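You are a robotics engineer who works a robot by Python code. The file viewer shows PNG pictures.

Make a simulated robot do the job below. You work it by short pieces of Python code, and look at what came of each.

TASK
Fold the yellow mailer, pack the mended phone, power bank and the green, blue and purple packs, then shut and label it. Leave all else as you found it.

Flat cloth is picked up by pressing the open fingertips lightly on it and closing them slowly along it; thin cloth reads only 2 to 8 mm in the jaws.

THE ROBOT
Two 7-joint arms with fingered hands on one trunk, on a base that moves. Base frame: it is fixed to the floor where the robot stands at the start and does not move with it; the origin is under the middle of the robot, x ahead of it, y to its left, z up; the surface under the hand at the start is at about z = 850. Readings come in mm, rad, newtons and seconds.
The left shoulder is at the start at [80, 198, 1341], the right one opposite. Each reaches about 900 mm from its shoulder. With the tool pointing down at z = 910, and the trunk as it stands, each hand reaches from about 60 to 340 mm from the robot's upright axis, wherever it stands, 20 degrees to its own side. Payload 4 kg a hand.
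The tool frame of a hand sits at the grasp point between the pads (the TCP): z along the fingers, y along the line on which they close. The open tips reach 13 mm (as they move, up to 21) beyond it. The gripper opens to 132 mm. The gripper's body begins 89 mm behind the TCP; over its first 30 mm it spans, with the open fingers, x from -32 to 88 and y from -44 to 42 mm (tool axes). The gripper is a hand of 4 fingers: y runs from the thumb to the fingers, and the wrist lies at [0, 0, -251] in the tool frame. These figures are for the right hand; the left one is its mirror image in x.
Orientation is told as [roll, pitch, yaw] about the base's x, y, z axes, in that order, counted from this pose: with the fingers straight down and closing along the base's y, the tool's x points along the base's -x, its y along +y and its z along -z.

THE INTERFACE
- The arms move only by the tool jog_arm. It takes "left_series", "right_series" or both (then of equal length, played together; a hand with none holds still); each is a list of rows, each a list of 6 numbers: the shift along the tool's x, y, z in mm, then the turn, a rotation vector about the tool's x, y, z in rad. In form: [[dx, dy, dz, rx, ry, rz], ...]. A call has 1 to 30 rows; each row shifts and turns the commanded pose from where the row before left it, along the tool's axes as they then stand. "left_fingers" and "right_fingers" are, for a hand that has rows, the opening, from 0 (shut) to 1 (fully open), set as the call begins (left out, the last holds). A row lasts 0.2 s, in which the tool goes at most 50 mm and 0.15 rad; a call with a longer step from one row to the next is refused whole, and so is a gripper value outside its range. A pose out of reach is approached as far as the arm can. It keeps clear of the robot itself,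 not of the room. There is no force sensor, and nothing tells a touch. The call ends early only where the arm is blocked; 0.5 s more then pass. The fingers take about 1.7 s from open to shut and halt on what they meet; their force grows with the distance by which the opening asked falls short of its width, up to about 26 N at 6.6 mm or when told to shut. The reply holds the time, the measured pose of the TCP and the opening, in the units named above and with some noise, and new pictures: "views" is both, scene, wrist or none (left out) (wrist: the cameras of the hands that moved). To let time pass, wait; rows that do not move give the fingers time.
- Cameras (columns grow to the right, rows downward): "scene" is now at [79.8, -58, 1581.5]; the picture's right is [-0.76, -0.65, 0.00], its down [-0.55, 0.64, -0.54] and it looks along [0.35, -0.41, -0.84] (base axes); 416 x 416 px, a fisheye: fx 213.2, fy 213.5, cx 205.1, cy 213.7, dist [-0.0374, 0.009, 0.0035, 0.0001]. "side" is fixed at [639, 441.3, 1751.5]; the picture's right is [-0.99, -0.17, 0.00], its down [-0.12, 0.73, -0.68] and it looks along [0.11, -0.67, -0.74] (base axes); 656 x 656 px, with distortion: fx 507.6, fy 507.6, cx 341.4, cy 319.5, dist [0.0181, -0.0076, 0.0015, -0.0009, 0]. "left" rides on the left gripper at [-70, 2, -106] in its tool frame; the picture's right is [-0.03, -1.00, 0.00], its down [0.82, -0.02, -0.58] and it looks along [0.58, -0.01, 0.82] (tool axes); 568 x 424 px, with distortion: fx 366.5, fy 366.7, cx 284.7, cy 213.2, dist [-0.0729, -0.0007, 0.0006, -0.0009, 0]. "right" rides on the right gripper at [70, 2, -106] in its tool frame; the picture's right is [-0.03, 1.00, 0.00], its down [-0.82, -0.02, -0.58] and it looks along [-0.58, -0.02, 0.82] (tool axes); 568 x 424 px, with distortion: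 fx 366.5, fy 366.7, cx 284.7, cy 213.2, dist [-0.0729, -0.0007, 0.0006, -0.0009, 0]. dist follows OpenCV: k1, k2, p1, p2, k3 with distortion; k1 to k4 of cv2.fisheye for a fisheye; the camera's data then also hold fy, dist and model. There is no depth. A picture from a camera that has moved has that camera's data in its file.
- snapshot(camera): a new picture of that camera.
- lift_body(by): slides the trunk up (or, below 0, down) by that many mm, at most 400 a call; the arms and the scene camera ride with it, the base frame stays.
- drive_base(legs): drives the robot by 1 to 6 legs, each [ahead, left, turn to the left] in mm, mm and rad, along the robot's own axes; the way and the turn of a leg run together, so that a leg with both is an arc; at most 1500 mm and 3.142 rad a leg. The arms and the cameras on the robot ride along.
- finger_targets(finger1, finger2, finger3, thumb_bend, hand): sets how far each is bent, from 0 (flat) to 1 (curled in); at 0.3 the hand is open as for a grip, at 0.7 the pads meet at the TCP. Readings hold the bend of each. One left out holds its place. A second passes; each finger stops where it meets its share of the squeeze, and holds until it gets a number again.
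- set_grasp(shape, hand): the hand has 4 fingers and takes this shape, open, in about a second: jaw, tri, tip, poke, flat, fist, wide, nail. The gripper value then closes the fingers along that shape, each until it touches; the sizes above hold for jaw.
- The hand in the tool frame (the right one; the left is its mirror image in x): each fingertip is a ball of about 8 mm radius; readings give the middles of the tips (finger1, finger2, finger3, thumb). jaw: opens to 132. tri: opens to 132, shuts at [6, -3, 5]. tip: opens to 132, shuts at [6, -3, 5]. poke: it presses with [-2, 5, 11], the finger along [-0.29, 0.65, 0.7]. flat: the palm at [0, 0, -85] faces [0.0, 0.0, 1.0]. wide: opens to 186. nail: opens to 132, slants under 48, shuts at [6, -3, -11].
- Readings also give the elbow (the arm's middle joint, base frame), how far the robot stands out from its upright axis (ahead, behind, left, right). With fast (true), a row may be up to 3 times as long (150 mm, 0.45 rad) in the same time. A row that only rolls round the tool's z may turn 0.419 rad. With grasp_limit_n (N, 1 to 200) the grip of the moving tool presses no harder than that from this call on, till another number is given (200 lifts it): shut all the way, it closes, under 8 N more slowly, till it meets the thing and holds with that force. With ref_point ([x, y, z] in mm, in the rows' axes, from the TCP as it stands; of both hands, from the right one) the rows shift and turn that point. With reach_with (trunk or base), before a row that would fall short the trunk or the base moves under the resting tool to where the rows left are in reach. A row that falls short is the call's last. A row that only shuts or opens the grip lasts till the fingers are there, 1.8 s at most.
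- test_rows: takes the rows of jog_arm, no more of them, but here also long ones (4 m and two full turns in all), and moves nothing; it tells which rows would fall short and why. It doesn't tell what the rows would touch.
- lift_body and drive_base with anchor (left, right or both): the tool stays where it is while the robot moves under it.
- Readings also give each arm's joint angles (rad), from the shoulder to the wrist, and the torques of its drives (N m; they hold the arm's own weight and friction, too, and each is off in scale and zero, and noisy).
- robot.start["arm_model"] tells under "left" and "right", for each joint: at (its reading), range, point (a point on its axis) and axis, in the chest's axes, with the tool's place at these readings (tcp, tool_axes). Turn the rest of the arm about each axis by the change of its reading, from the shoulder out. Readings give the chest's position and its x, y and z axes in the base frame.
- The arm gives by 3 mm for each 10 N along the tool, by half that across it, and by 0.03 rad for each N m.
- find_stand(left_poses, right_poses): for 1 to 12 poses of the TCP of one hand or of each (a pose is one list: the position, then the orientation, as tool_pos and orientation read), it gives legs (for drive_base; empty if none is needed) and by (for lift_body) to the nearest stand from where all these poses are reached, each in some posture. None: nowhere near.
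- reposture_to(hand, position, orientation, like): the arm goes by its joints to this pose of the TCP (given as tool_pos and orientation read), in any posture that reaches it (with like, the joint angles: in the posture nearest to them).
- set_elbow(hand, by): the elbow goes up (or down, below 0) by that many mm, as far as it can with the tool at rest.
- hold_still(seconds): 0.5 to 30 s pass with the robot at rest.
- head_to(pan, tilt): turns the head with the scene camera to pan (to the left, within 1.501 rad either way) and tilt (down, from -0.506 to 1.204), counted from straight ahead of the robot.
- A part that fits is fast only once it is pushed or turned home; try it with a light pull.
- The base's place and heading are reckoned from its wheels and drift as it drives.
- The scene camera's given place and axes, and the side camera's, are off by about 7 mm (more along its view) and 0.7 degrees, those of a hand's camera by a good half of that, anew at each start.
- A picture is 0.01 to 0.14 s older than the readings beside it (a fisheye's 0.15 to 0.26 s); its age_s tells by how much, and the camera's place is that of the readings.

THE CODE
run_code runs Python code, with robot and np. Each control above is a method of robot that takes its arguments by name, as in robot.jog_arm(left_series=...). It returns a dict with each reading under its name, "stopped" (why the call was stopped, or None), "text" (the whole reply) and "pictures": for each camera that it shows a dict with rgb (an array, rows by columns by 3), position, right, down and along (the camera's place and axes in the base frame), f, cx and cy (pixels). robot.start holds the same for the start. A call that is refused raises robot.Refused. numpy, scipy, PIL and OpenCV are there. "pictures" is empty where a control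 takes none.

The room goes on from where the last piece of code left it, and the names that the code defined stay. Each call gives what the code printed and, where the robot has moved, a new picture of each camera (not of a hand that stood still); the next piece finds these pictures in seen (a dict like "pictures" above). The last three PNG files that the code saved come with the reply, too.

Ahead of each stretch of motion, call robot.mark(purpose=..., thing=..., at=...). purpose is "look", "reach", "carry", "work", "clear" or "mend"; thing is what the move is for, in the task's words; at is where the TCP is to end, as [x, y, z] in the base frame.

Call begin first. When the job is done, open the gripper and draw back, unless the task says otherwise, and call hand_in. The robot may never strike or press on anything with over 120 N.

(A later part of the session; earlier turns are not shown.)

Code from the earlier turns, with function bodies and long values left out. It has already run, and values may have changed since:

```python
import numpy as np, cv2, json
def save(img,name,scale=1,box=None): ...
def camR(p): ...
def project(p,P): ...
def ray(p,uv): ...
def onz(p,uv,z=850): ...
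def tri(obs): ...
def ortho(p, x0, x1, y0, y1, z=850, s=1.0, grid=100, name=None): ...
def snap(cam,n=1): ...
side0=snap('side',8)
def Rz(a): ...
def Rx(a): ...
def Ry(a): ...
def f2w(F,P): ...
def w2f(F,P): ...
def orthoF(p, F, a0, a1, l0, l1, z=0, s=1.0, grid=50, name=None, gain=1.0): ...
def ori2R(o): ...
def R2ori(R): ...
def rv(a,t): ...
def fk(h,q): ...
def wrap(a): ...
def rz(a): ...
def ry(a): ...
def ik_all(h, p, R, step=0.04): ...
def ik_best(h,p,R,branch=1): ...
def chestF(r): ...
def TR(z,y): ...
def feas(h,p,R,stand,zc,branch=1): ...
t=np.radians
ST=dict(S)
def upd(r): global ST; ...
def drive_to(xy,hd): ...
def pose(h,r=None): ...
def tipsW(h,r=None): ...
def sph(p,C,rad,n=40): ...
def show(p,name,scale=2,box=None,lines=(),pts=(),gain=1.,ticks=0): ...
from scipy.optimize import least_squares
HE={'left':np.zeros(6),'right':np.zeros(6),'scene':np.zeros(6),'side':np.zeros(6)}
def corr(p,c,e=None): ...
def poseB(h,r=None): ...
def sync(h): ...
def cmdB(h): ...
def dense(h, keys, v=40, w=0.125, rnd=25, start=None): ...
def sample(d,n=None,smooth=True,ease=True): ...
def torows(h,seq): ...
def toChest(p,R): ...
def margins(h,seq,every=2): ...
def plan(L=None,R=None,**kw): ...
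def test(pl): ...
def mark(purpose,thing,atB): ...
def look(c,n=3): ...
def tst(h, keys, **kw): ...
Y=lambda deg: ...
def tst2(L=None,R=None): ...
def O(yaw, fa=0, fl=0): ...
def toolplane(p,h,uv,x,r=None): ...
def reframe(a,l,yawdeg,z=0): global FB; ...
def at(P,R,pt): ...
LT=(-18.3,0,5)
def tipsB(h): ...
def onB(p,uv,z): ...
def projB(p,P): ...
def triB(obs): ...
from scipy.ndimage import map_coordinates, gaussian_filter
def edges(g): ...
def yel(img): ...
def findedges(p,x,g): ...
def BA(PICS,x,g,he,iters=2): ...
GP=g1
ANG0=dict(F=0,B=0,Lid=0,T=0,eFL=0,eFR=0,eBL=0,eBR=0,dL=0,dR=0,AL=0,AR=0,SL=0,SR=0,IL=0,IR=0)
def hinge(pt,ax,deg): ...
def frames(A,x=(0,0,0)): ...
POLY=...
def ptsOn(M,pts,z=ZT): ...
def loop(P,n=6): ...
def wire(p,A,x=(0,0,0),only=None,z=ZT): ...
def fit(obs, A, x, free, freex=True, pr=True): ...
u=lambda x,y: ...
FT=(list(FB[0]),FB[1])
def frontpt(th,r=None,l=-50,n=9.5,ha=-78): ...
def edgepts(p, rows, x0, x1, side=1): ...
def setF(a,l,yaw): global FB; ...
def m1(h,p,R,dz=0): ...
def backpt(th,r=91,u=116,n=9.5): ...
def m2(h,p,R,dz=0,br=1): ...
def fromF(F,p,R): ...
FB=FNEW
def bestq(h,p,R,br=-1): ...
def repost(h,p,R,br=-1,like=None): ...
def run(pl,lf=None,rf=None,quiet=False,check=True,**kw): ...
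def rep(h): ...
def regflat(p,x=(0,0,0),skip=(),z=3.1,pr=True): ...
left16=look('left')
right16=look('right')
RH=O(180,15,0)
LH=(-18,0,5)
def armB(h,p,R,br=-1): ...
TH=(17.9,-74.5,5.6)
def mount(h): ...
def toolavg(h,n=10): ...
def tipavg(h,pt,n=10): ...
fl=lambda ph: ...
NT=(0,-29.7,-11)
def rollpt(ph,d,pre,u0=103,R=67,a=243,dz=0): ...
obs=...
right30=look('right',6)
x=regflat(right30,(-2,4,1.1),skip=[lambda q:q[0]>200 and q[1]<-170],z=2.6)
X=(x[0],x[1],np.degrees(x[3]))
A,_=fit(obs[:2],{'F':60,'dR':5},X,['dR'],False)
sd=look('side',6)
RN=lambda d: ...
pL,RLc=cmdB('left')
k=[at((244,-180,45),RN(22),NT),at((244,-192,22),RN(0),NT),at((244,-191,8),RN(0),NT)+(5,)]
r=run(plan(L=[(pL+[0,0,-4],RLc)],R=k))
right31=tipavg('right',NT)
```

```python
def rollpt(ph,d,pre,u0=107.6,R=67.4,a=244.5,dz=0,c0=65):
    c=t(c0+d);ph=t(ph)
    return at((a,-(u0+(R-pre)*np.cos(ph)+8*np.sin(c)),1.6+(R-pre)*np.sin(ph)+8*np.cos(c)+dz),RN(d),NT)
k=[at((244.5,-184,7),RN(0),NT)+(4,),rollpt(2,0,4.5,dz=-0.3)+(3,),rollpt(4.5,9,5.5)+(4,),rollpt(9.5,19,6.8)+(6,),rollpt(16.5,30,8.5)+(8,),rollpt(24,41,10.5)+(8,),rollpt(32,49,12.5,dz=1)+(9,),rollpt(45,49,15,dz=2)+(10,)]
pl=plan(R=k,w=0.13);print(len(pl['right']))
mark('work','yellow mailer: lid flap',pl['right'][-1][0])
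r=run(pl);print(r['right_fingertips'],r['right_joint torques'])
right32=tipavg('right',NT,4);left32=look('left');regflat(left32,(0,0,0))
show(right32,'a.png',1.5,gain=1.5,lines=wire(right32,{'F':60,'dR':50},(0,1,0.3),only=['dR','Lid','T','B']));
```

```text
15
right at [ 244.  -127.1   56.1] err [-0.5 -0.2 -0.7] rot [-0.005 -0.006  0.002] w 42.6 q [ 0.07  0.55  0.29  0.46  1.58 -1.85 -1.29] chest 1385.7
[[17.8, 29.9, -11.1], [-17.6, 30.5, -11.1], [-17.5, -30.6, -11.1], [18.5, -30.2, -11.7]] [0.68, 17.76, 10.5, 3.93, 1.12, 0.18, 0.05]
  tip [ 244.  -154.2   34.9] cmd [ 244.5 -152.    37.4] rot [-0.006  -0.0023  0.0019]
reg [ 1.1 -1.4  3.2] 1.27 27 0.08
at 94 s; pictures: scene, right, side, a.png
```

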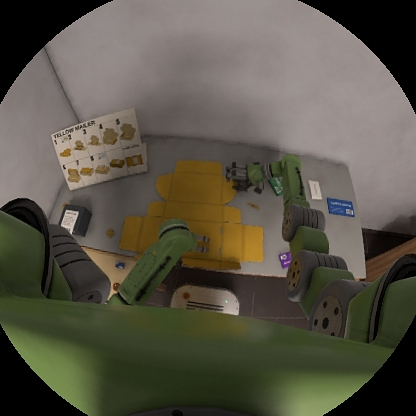

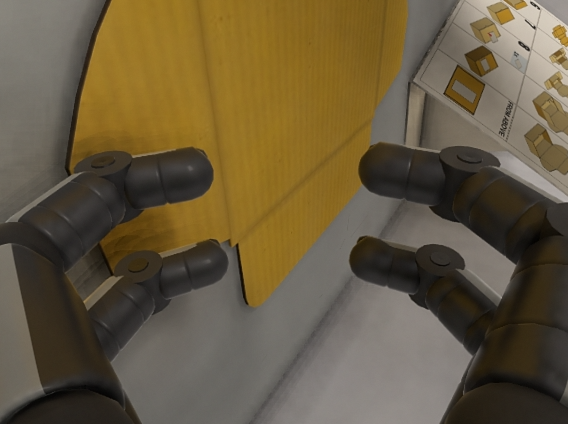

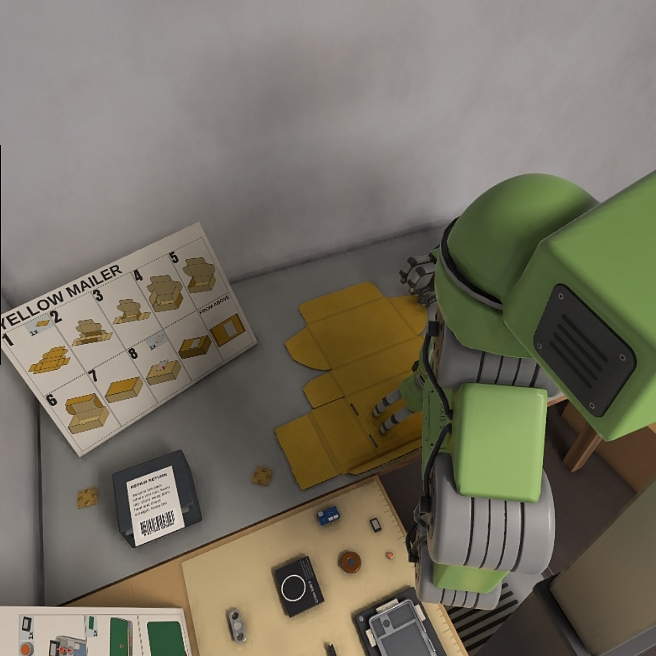

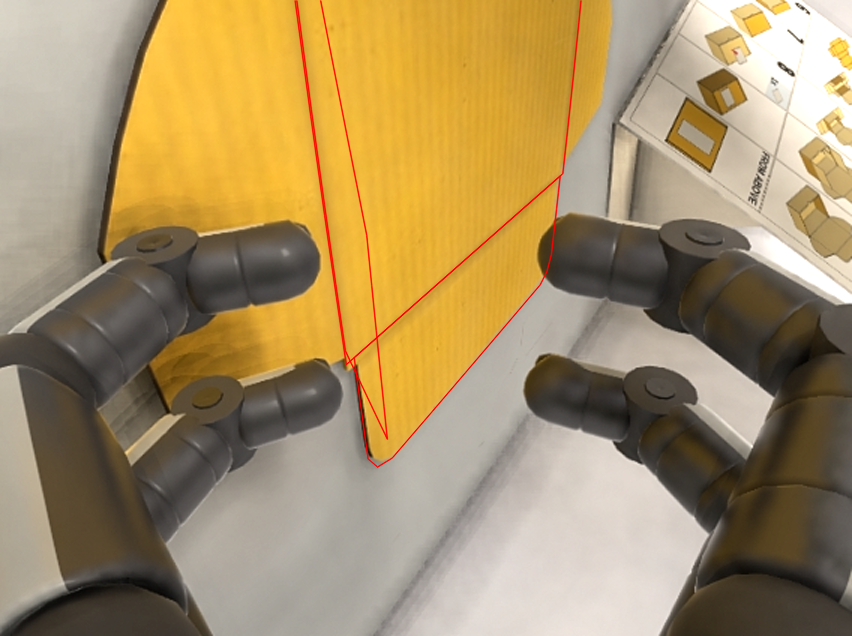

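```python
right32=look('right',6)
x=regflat(right32,(0,0,1.2),skip=[lambda q:q[0]>200 and q[1]<-170],z=2.6)
X=(x[0],x[1],np.degrees(x[3]))
POLY['dR']=[(154,-109),(162,-131),(179,-150),(197,-164),(218,-176.4),(271,-176.4),(295,-109)]
show(right32,'a.png',3.5,(30,0,300,320),gain=1.5,ticks=20,lines=wire(right32,{'dR':0},X,only=['dR','Lid','T','B','dL'],z=x[2])+[(L,(0,0,255)) for L in wire(right32,{'dR':10},X,only=['dR'],z=x[2])]);
sd=look('side',6);show(sd,'b.png',8,(350,265,450,345),gain=1.7);
```

```text
reg [-0.3 -1.7  2.3] 1.14 26 0.14
at 94 s; pictures: a.png, b.png
```

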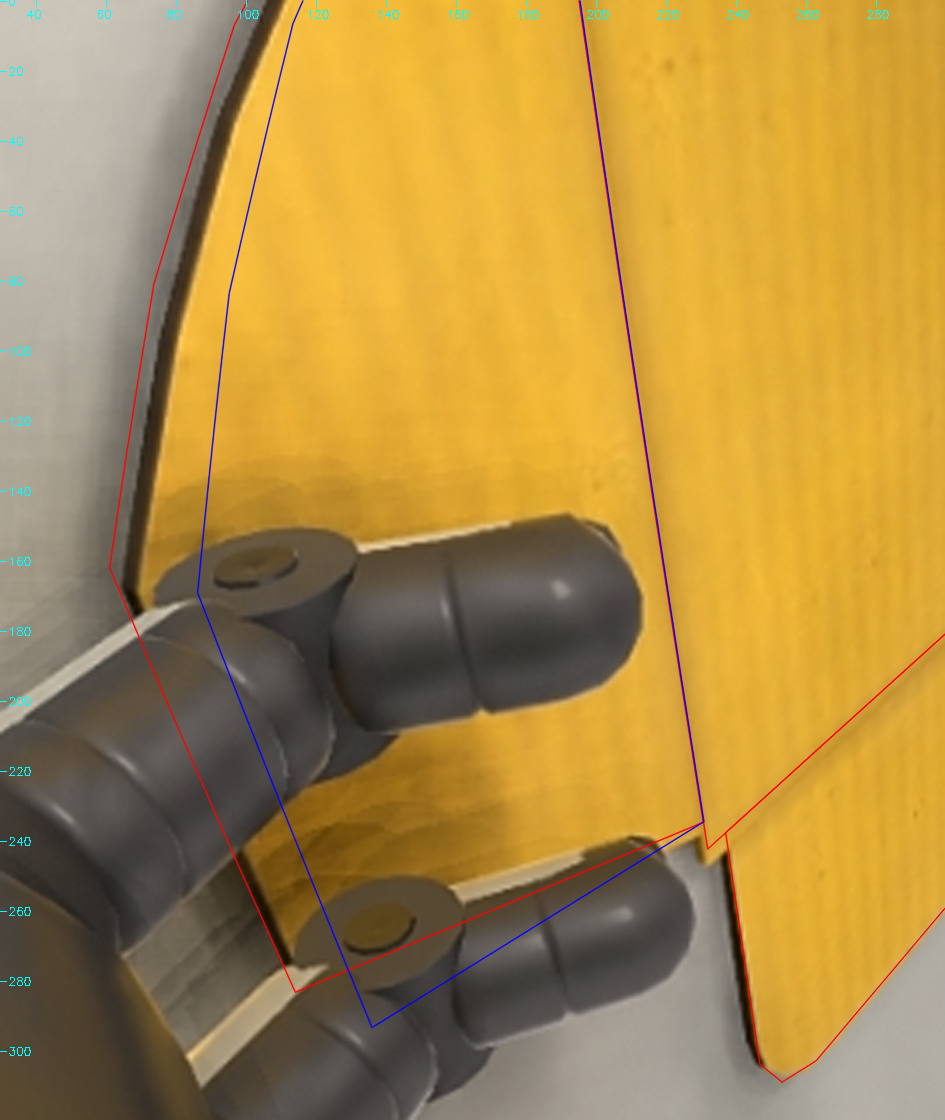

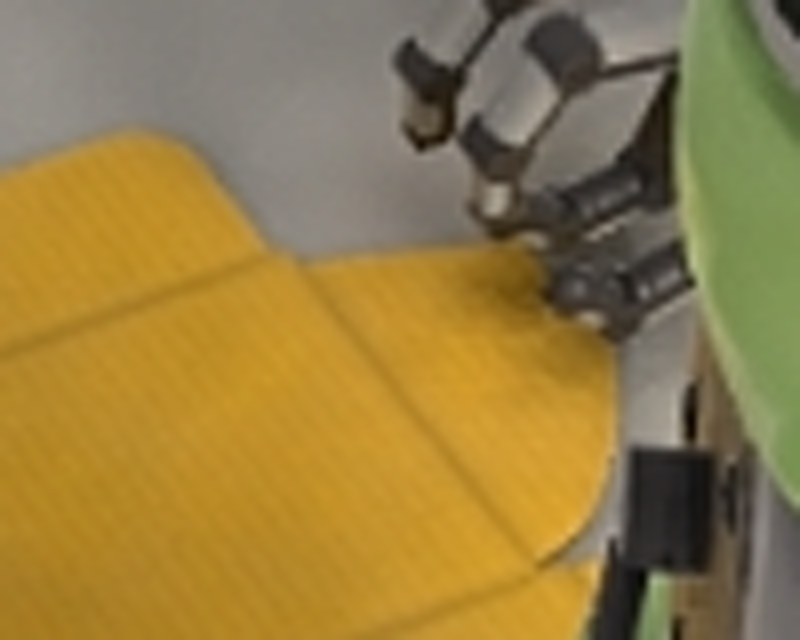

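```python
reframe(0.3,-1.5,1.2)
RP=O(90,15,0)
Pp=np.array([-76.5-52*np.cos(t(68)),25,2+52*np.sin(t(68))])
def rolled(k,deg,l0=190):
    Q=Rx(-t(deg));c=np.array([0,l0,0.]);return (c+Q@(k[0]-c),Q@k[1])
pin=at(Pp,RP,(0,0,4))
R85=O(0,0,84)
Lk=[at((-30,15,60),RH,LH),((-40,25,110),O(135,12,0)),(pin[0]+[-10,0,50],RP),pin,rolled(pin,10.5),pin,(pin[0]+[-10,0,50],RP),at((-25,50,60),O(90,15,-25),LT),at((-25,50,6),O(90,15,-25),LT)]
Rk=[at((235,-200,55),O(0,0,60),NT),at((168,-215,16),R85,TH),at((168,-215,16),R85,TH),at((168,-215,16),R85,TH),at((168,-215,16),R85,TH),at((168,-113,15),R85,TH)]
print(tst2(L=Lk,R=Rk))
for k in Lk[2:]: print(m2('left',*k,0,-1))
print(toolplane(right16,'right',[(566,216)],29).round(1),toolplane(left16,'left',[(5,215)],-29).round(1))
```

```text
left hand would fall short: row 8, 9 (row 8: the arm would meet the robot's body; short by 7.0 mm and 0.035 rad; the last pose is in reach with the trunk moved by -150.0 mm; with reach_with the robot looks for a place from which the rows are in reach) | right hand would fall short: row 2, 3, 4, 5 (row 2: the arm is stretched; short by 14.0 mm and 0.105 rad; another posture of the arm reaches the last pose; with reach_with the robot looks for a place from which the rows are in reach)
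0.19[j5 0.6 j6 -2.2 j7 -1.5 ph 1.9-2.0]
0.27[j5 0.5 j6 -2.0 j7 -1.7 ph 1.7-1.9]
0.15[j5 0.6 j6 -1.8 j7 -2.1 ph 1.8-1.8]
0.27[j5 0.5 j6 -2.0 j7 -1.7 ph 1.7-1.9]
0.19[j5 0.6 j6 -2.2 j7 -1.5 ph 1.9-2.0]
0.34[j5 1.1 j6 -2.0 j7 -2.5 ph 1.7-1.9]
0.35[j5 1.0 j6 -1.8 j7 -2.6 ph 1.5-1.7]
[[  29.    98.4 -205.9]] [[ -29.   -95.5 -299.5]]
at 94 s; pictures: scene, side
```

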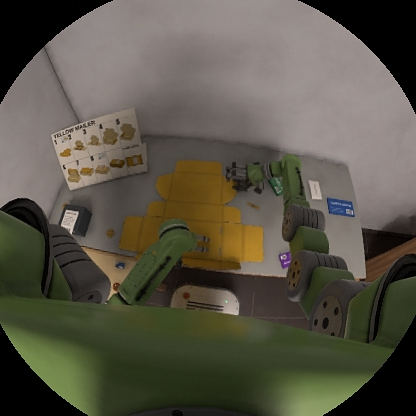

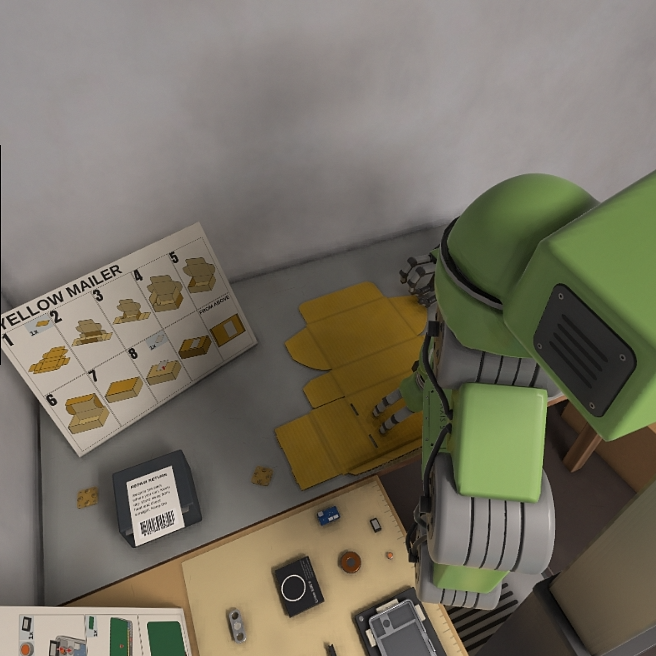

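```python
print('blank in table frame',w2f(FT,FB[0]).round(1),np.degrees(FB[1]-FT[1]))
Q5=rz(t(-6));o=Pp*[1,1,0]-Q5@(Pp*[1,1,0])
F2=(list(f2w(FB,o)),FB[1]+t(-6))
in2=lambda k:fromF(F2,*k[:2])
R85=O(0,0,82)
Lk=[at((-30,15,60),RH,LH),((-40,25,110),O(135,12,0)),(pin[0]+[-10,0,50],RP),pin,in2(rolled(pin,10.5)),in2(pin),in2((pin[0]+[-10,0,45],RP))]
Rk=[at((235,-200,55),O(0,0,60),NT)]+[in2(at((168,-205,16),R85,TH))]*4+[in2(at((168,-113,15),R85,TH))]
for P,R_ in [((-25,50),O(90,15,-25)),((-22,30),O(90,10,-25)),((-22,30),O(90,8,-15)),((-25,10),O(90,12,-20)),((-25,60),O(90,10,-35))]:
    print(P,tst2(L=Lk+[in2(at((P[0]-8,P[1],85),R_,LT)),in2(at((*P,5),R_,LT))],R=Rk)[:330])
```

```text
blank in table frame [-41.6   8.3   0. ] 3.349999999999995
(-25, 50) left hand would fall short: row 8, 9 (row 8: the arm would meet the robot's body; short by 6.0 mm and 0.035 rad; the last pose is in reach with the trunk moved by -150.0 mm; with reach_with the robot looks for a place from which the rows are in reach)
(-22, 30) every row is in reach
(-22, 30) every row is in reach
(-25, 10) every row is in reach
(-25, 60) left hand would fall short: row 8, 9 (row 8: the arm would meet the robot's body; short by 30.0 mm and 0.244 rad; another posture of the arm reaches the last pose; with reach_with the robot looks for a place from which the rows are in reach)
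at 94 s; pictures: scene, side
```

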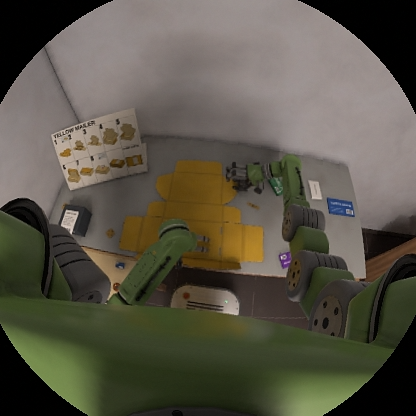

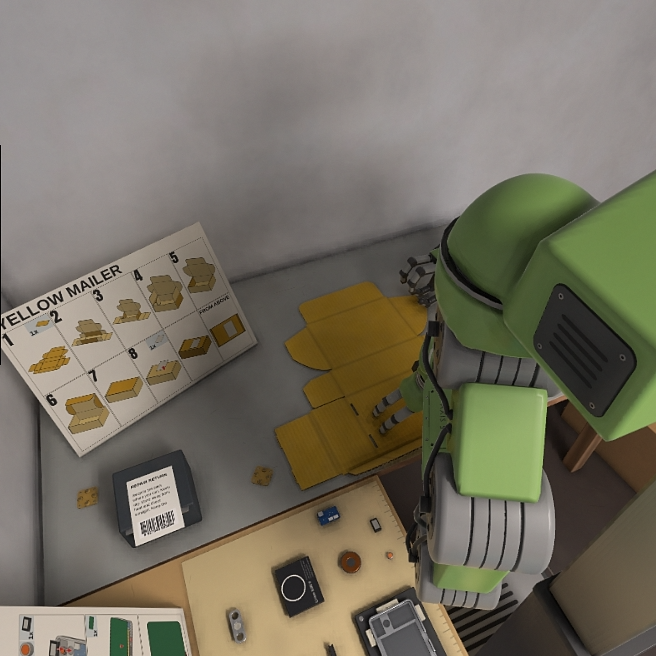

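```python
Lk=[at((-33,15,45),RH,LH)+(25,),((-50,22,105),O(140,12,0)),(pin[0]+[-14,0,52],RP)]
Rk=[at((238,-185,52),O(0,0,60),NT)+(20,),in2(at((190,-225,45),O(0,0,75),TH)),in2(at((168,-222,18),R85,TH))+(20,)]
mark('reach','yellow mailer: front wall',Lk[-1][0])
r=run(plan(L=Lk,R=Rk),lf=0.42,rf=1)
r=upd(robot.finger_targets(hand='right',finger1=0.0,finger2=0.0));print(r['right_fingertips'],r['right_bend'])
left33=look('left');right33=look('right')
show(left33,'a.png',1.5,gain=1.3,lines=wire(left33,{'F':60},only=['F','base','eFR','eFL']));
```

```text
left at [-111.    26.1  105. ] err [ 0.   1.1 -1.1] rot [0.001 0.003 0.002] w 55.6 q [-0.87 -1.03  0.62  2.33  0.56 -2.19 -1.48] chest 1383.7
right at [ 159.5 -246.5   91.8] err [ 0.4 -1.2 -0.8] rot [ 0.001  0.005 -0.001] w 132.1 q [ 0.42  0.36  0.45  0.33  2.16 -2.37 -1.18] chest 1383.7
[[17.5, 101.7, -11.0], [-18.0, 103.2, -12.3], [-17.6, -75.0, 4.9], [18.3, -74.0, 4.7]] [0.01, 0.0, 0.29, 0.15]
at 100 s; pictures: scene, right, left, side, a.png
```

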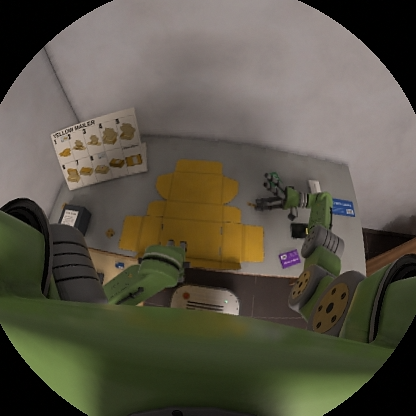

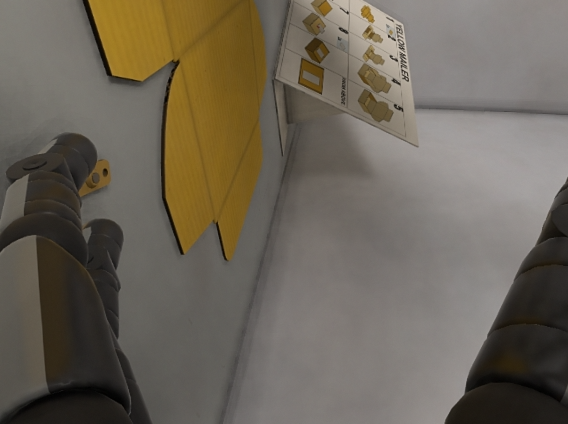

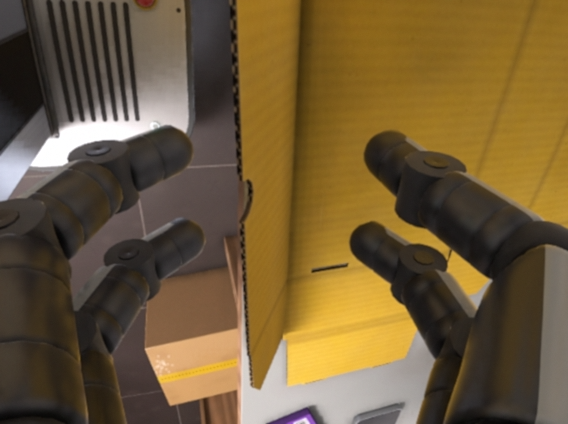

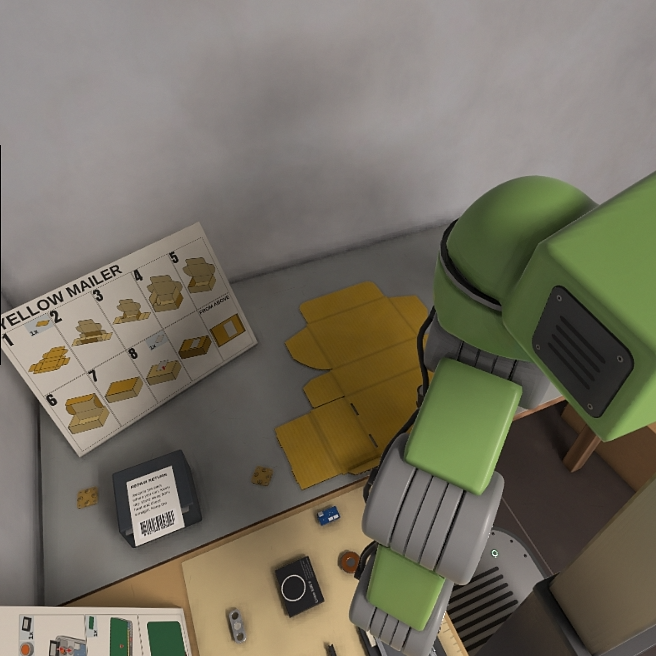

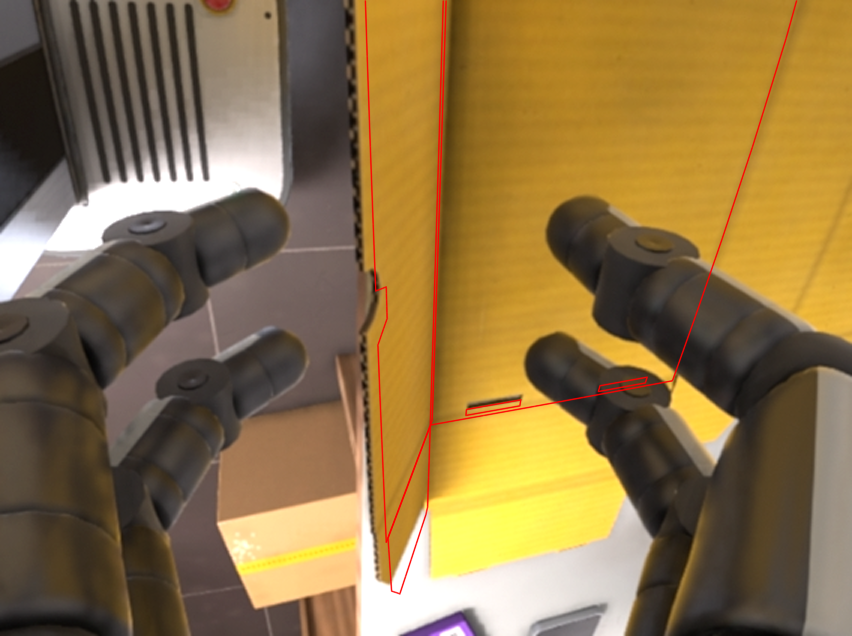

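```python
Pp2=np.array([-76.5-52*np.cos(t(65)),27,2+52*np.sin(t(65))]);pin=at(Pp2,RP,(0,0,4))
mark('reach','yellow mailer: front wall',pin[0])
run(plan(L=[pin+(18,)]),lf=0.3,quiet=True)
r=run(plan(L=[pin]),lf=0);print(r['left_fingertips'])
k=in2(rolled(pin,10.5))
mark('work','yellow mailer: tilt to get under the lid',k[0])
r=run(plan(L=[k],v=8,w=0.04))
FB=F2
left34=look('left');right34=look('right');sd34=look('side')
show(sd34,'a.png',4,(260,260,460,500),gain=1.5);
```

```text
left at [-98.6  25.6  53.3] err [ 0.9 -1.4  0.3] rot [ 0.001 -0.    -0.002] w 0.2 q [-0.78 -0.94  0.48  2.24  0.44 -1.96 -1.66] chest 1383.7
[[-18.2, 8.9, 5.8], [18.5, 8.5, 5.5], [17.8, -6.6, 3.9], [-18.2, -6.3, 4.7]]
left at [-98.3  40.5  82.5] err [-0.3  0.8  0.7] rot [ 0.002  0.005 -0.002] w 0.3 q [-0.27 -1.02  0.42  2.4   0.68 -1.81 -2.3 ] chest 1383.7
at 105 s; pictures: scene, left, side, a.png
```

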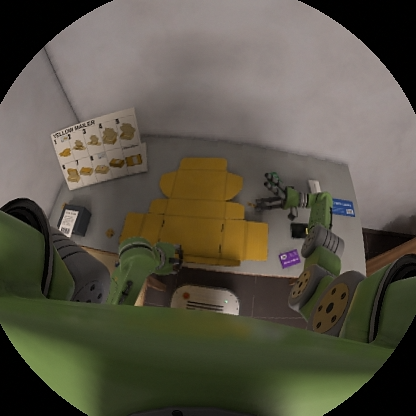

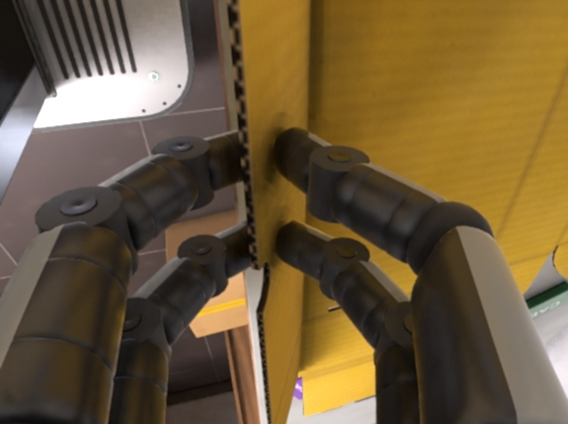

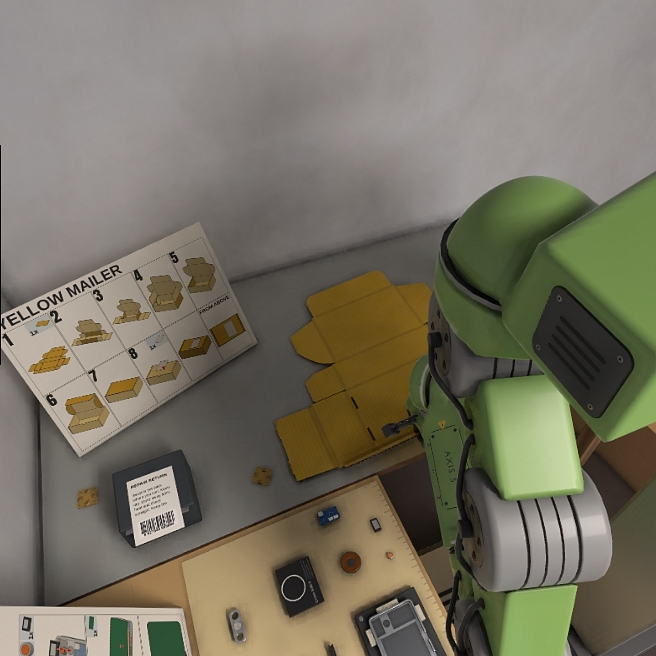

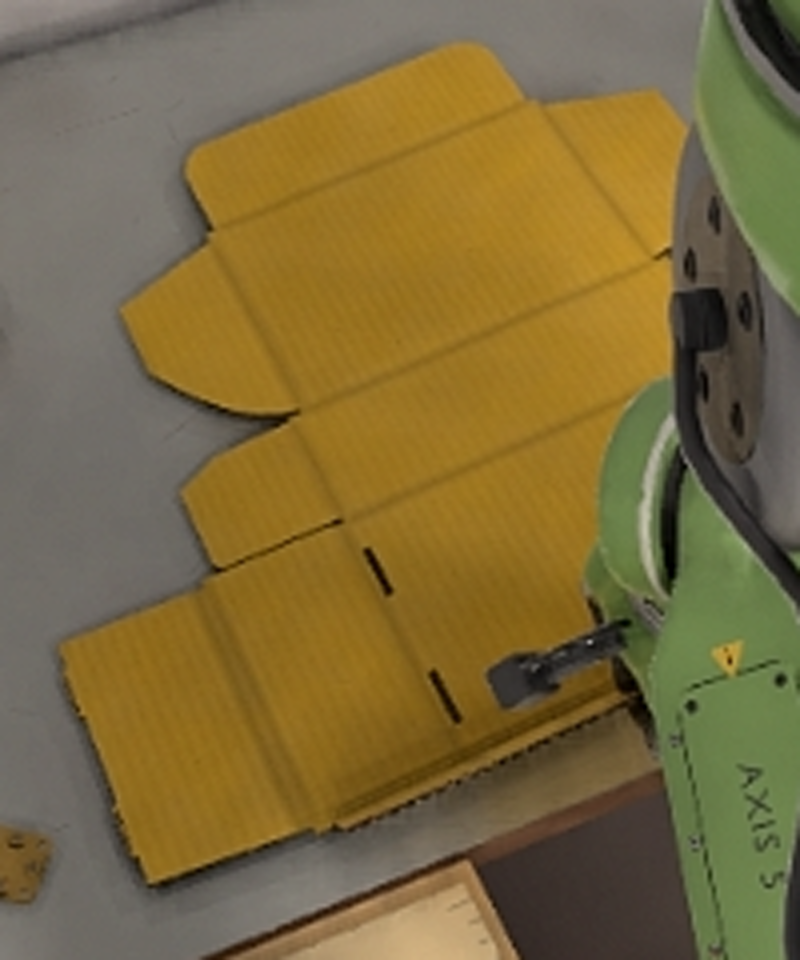

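```python
def frames(A,x=(0,0,0)):
    A={**ANG0,**A};B0=np.eye(4);B0[:3,:3]=rz(t(x[2]))@Rx(-t(A.get('roll',0)))@Ry(-t(A.get('pitch',0)));B0[:2,3]=x[:2];B0[2,3]=A.get('z',0)
    M={'base':B0};M['F']=B0@hinge((-76.5,0),(0,1,0),A['F']);M['B']=B0@hinge((76.5,0),(0,-1,0),A['B'])
    M['Lid']=M['B']@hinge((153,0),(0,-1,0),A['Lid']);M['T']=M['Lid']@hinge((300.5,0),(0,-1,0),A['T'])
    for s,n in ((1,'L'),(-1,'R')):
        ax=(s,0,0)
        M['eF'+n]=M['F']@hinge((0,s*117),ax,A['eF'+n]);M['eB'+n]=M['B']@hinge((0,s*117),ax,A['eB'+n]);M['d'+n]=M['Lid']@hinge((0,s*109),ax,A['d'+n])
        M['A'+n]=B0@hinge((0,s*119.5),ax,A['A'+n]);M['S'+n]=M['A'+n]@hinge((0,s*197),ax,A['S'+n]);M['I'+n]=M['S'+n]@hinge((0,s*205),ax,A['I'+n])
    return M
POLY['dL']=[(a,-l) for a,l in POLY['dR']]
show(right34,'a.png',3,(40,0,400,300),gain=1.5,ticks=20,lines=wire(right34,{'F':65,'roll':10.5,'z':34,'dR':3},(0,3,0),only=['dR','Lid','T','B','eBR']));
```

```text
at 105 s; pictures: a.png
```

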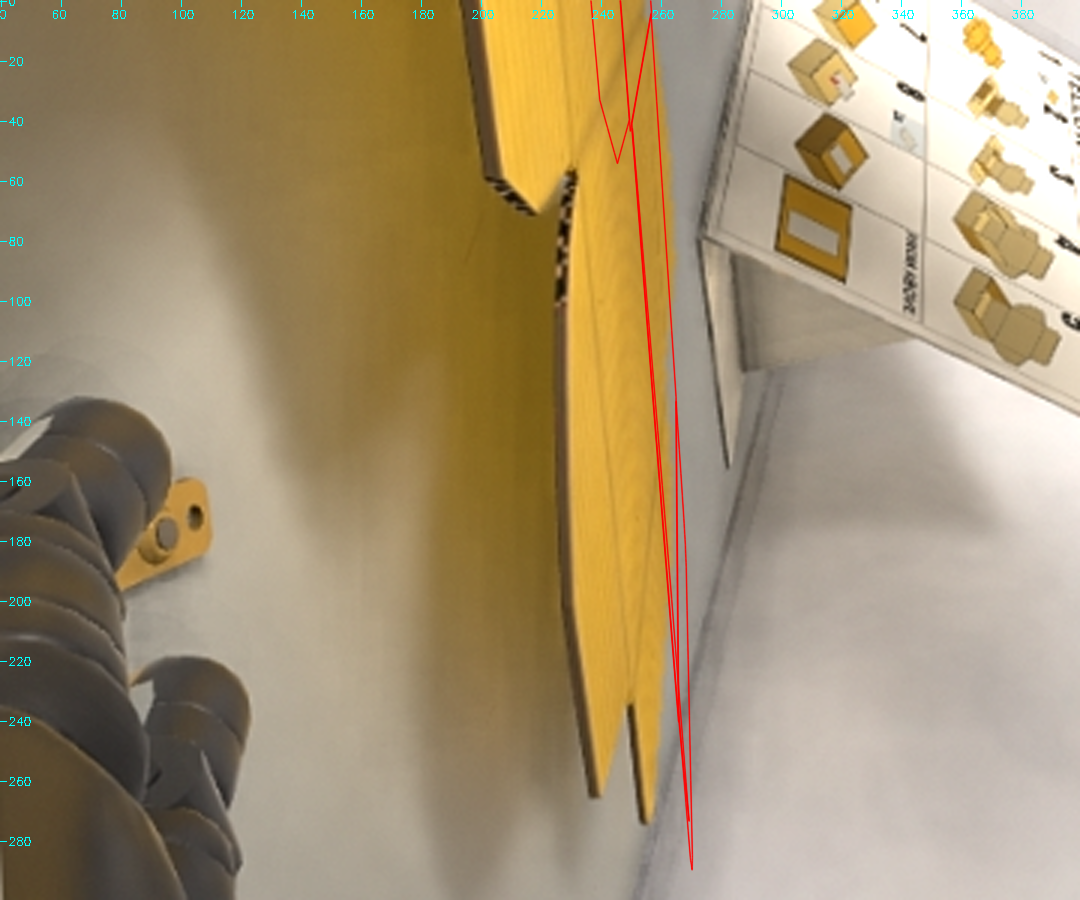

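```python
obs=[(right34,'eBR',(136.5,-189.7),(206,58)),(right34,'eBR',(149,-165),(219,70)),(right34,'dR',(218,-176.4),(230,200)),(right34,'dR',(271,-176.4),(240,265)),(right34,'dR',(295,-109),(249,233)),(right34,'T',(362,-102),(257,274)),(right34,'dR',(154,-109),(232,56))]
A,X=fit(obs,{'F':65,'roll':8,'z':26,'dR':3},(0,3,0),['roll','z','dR'])
M=frames(A,X);print(ptsOn(M['dR'],[(218,-176.4),(179,-150),(162,-131),(165,-109)]).round(1),ptsOn(M['eBR'],[(149,-165),(151,-117),(136,-190)]).round(1))
show(right34,'a.png',3,(40,0,400,300),gain=1.5,ticks=20,lines=wire(right34,A,X,only=['dR','Lid','T','B','eBR']));
print(tipsB('right').round(1))
```

```text
x [ 8.  16.   1.2] {'roll': 8.8, 'z': 20.5, 'dR': -1.0} res [ 0.6 -0.1 -0.8  1.6  0.  -0.7 -0.1  0.1  1.6 -3.9  0.3  3.8 -1.1 -0.8]
[[ 229.7 -153.3   49.2]
 [ 190.1 -128.    45.6]
 [ 172.7 -109.5   43.1]
 [ 175.2  -87.7   40.1]] [[ 160.4 -143.3   48.6]
 [ 161.4  -95.9   41.3]
 [ 148.  -168.3   52.5]]
[[ 169.5 -217.4  196. ]
 [ 205.  -216.5  196. ]
 [ 203.7 -224.1   17.2]
 [ 167.8 -224.1   18.4]]
at 105 s; pictures: a.png
```

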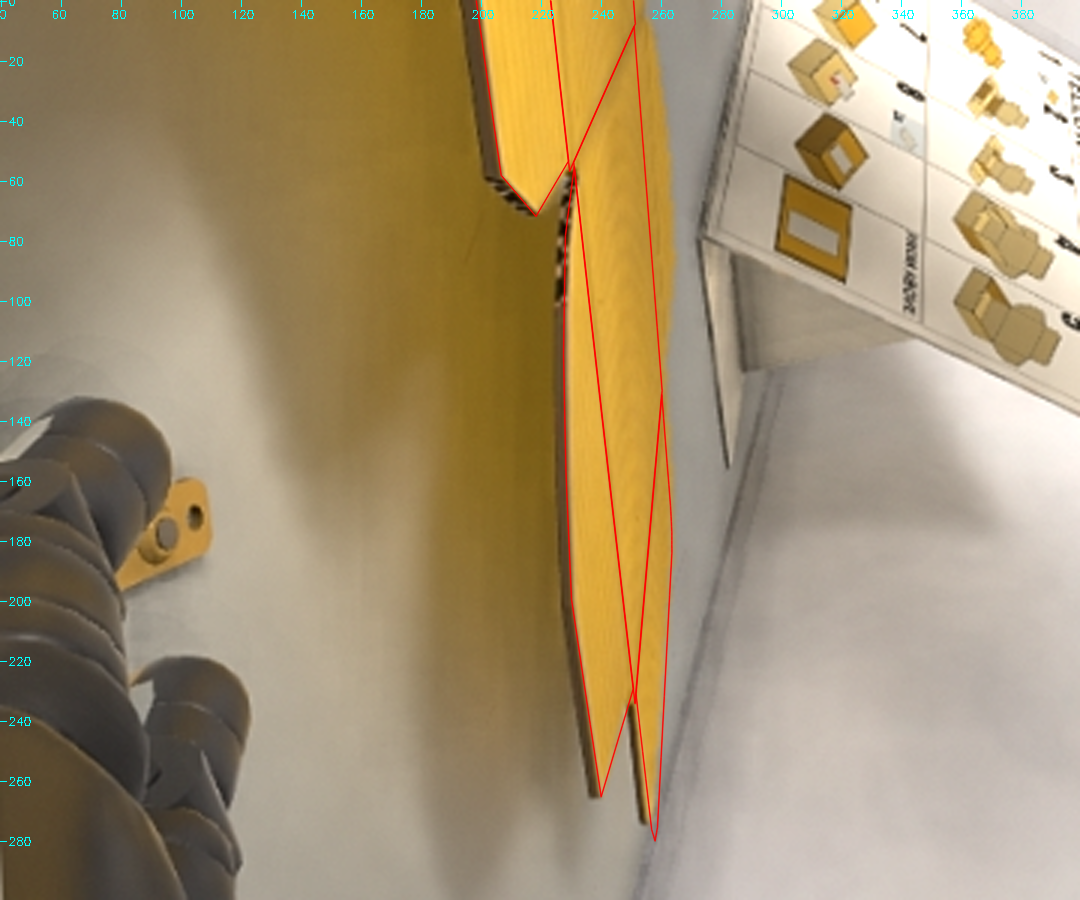

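```python
import inspect
def findedges(p,x,g,wk=1):
    Yl=yel(p['rgb']);out=[];Hh,Ww=Yl.shape
    for i,(A,B,n,w) in enumerate(edges(g)):
        if w<2: continue
        A=np.array(A,float);B=np.array(B,float);n=np.array(n,float)
        for f in np.linspace(0,1,max(2,int(np.linalg.norm(B-A)/9))):
            ss=np.linspace(-w*wk,w*wk,57);Q=(A+(B-A)*f)+np.outer(ss,n)
            uv=projB(p,np.c_[Q@rz(x[3])[:2,:2].T+x[:2],np.full(len(Q),x[2])])
            if not np.isfinite(uv).all() or uv.min()<2 or uv[:,0].max()>Ww-3 or uv[:,1].max()>Hh-3: continue
            y=map_coordinates(Yl,[uv[:,1],uv[:,0]],order=1)
            hi=np.median(y[:6])
            if hi<45 or y.min()>0.35*hi: continue
            k=np.argmax(y<0.55*hi)
            if k<4 or k>52: continue
            fr=(y[k-1]-0.55*hi)/(y[k-1]-y[k]);out.append((i,f,uv[k-1]+(uv[k]-uv[k-1])*fr))
    return out
def calcam(p,name,e,wks=(2.5,1.5,1,1)):
    E=edges(GP);x=np.array([0,0,2.8,0.])
    for wk in wks:
        ob=findedges(corr(p,name,e),x,GP,wk)
        I=[b[0] for b in ob];A=np.array([E[i][0] for i in I],float);B=np.array([E[i][1] for i in I],float);F=np.array([b[1] for b in ob])[:,None];U=np.array([b[2] for b in ob])
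        d=(B-A)/np.linalg.norm(B-A,axis=1,keepdims=True);Q=A+(B-A)*F
        def res(v):
            pc=corr(p,name,v);f=lambda Q:projB(pc,np.c_[Q,np.full(len(Q),2.8)])
            u0=f(Q);u1=f(Q+d);tt=(u1-u0)/np.linalg.norm(u1-u0,axis=1,keepdims=True)
            return np.r_[((U-u0)[:,0]*tt[:,1]-(U-u0)[:,1]*tt[:,0])/0.3,v[:3]/12,v[3:]/0.015]
        s=least_squares(res,e,x_scale=[1,1,1,.002,.002,.002],loss='cauchy');e=s.x
    print(name,e.round(4),len(ob),np.median(np.abs(s.fun))*0.3);return e
Fk=FB;FB=FT;HE['side']=calcam(side0,'side',np.zeros(6));FB=Fk
sd34=corr(sd34['raw'],'side')|{'raw':sd34['raw']}
w=lambda x,y:(260+(x+.5)/4-.5,260+(y+.5)/4-.5)
obs2=obs+[(sd34,'dL',(271,176.4),w(121,312)),(sd34,'dL',(218,176.4),w(150,374)),(sd34,'eBL',(136.5,189.7),w(181,491)),(sd34,'dR',(271,-176.4),w(659,91)),(sd34,'base',(40.5,114.7),w(378,571)),(sd34,'base',(-40.5,114.7),w(446,696)),(sd34,'Lid',(300.5,-109),w(536,100))]
A,X=fit(obs2,A,X,['roll','z','dR','dL','pitch','B','eBL'])
M=frames(A,X);print(ptsOn(M['dR'],[(218,-176.4),(179,-150),(162,-131),(165,-109)]).round(1),ptsOn(M['eBR'],[(149,-165),(151,-117),(136,-190)]).round(1))
```

```text
side [-6.9308e+00 -7.0670e-01  9.5814e+00 -8.6000e-03 -1.6100e-02 -1.7800e-02] 97 0.12578126283826835
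x [ 5.9 13.5  1.8] {'roll': 8.2, 'z': 26.3, 'dR': -0.5, 'dL': -0.4, 'pitch': -2.2, 'B': 1.6, 'eBL': -0.6} res [ 0.4  0.6 -0.6  1.7  0.3 -0.1 -0.4  0.4  1.1 -4.5 -0.7  2.9 -0.1 -1.9
  0.7 -0.6  0.9  0.1 -0.3  0.1  0.3 -0.2 -0.4  0.1 -1.1  0.3  0.9 -0.1]
[[ 229.3 -154.4   49.7]
 [ 189.5 -129.5   46.5]
 [ 171.9 -111.1   44.1]
 [ 174.3  -89.3   41.1]] [[ 160.  -145.1   49.3]
 [ 160.5  -97.6   42.4]
 [ 147.8 -170.3   53. ]]
at 105 s; pictures: none, as the robot has not moved
```

```python
R85=rz(t(1.8))@O(0,0,83)
k=[at((173,-190,15),R85,TH),at((177.5,-93,12.5),R85,TH)+(22,)]
mark('reach','yellow mailer: back wall',k[-1][0])
r=run(plan(R=k));right35=look('right')
pin2=(pin[0]+[0,0,0],pin[1])
mark('carry','yellow mailer: lay it down',pin2[0])
pinw=at(np.array([-76.5-52*np.cos(t(65)),27,2+52*np.sin(t(65))]),RP,(0,0,4))
print(cmdB('left')[0],pinw[0])
r=run(plan(L=[pinw],v=8,w=0.04))
left36=look('left');right36=look('right');sd36=look('side')
show(right36,'a.png',2,(0,0,400,320),gain=1.5,ticks=20);
```

```text
right at [195.5 -89.1  86.6] err [ 0.2 -0.2 -0.5] rot [-0.001  0.004  0.   ] w 163.3 q [ 0.14  0.3   0.46  0.38  2.07 -2.03 -1.34] chest 1387.8
[-99.51142579  39.38642186  81.80874783] [-99.51142579  27.          52.99170823]
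left at [-100.    27.4   53.2] err [-0.5  0.4  0.2] rot [-0.001 -0.     0.002] w 0.1 q [-0.74 -0.98  0.5   2.22  0.43 -1.88 -1.84] chest 1387.8
at 109 s; pictures: scene, right, left, side, a.png
```

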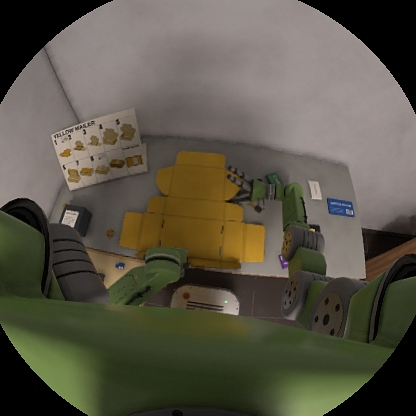

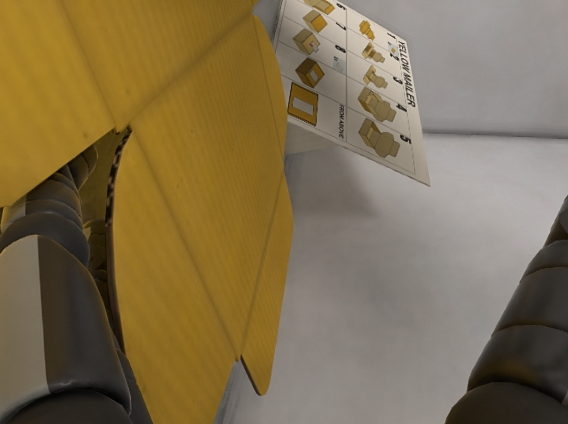

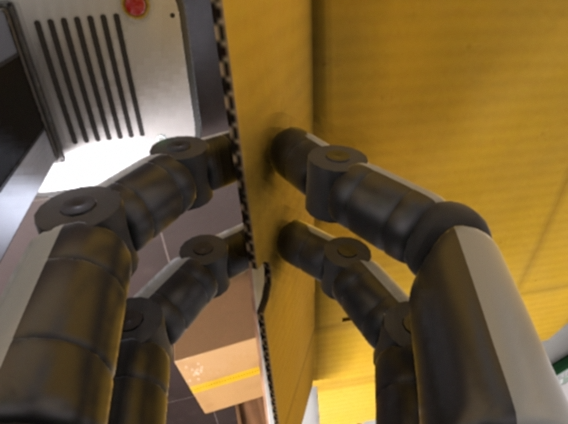

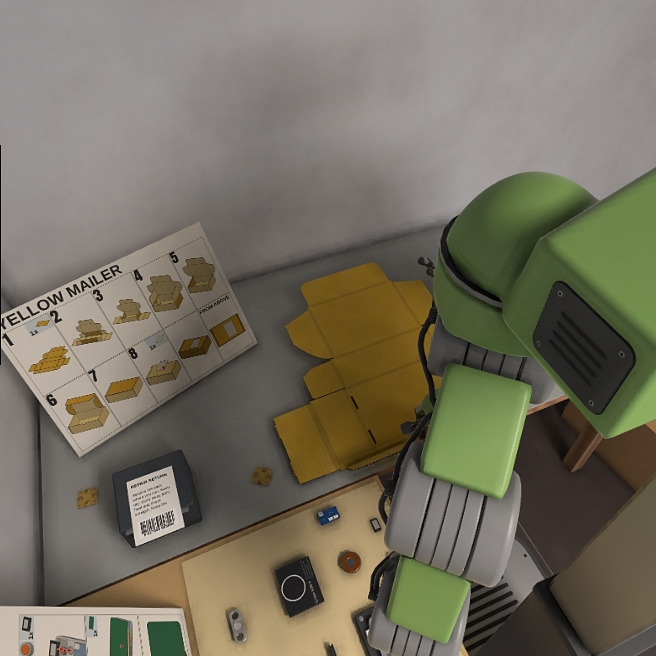

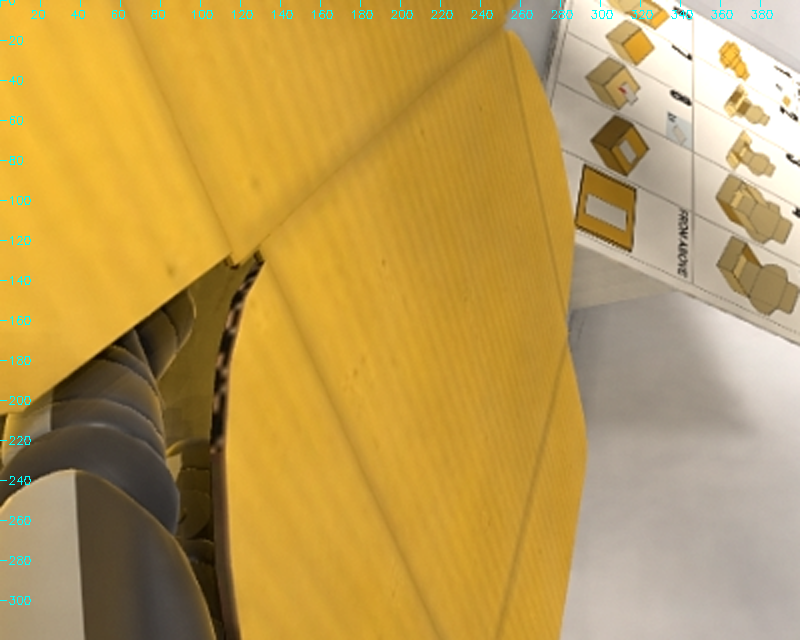

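```python
pL,RLc=cmdB('left')
mark('reach','yellow mailer: hold the base',at((-32,25,7),RH,LH)[0])
run(plan(L=[(pL+[-2,0,5],RLc,2)]),lf=0.42,quiet=True)
r=run(plan(L=[(pL+[-12,0,52],RLc,25),((-55,25,112),O(135,13,0)),at((-28,25,75),RH,LH)]),lf=1)
left37=look('left');right37=look('right');sd37=look('side',5)
show(sd37,'a.png',4,(260,250,460,490),gain=1.5,ticks=20);show(right37,'b.png',2,(0,0,400,424),gain=1.5,ticks=20);show(left37,'c.png',1.5,gain=1.3,ticks=40);
```

```text
left at [-11.3  24.3  84.4] err [ 0.6 -0.7 -0.1] rot [-0.001 -0.001  0.001] w 131.9 q [-0.46 -0.86  0.8   1.98  0.58 -2.06 -0.46] chest 1386.2
at 115 s; pictures: scene, left, side, a.png, b.png, c.png
```

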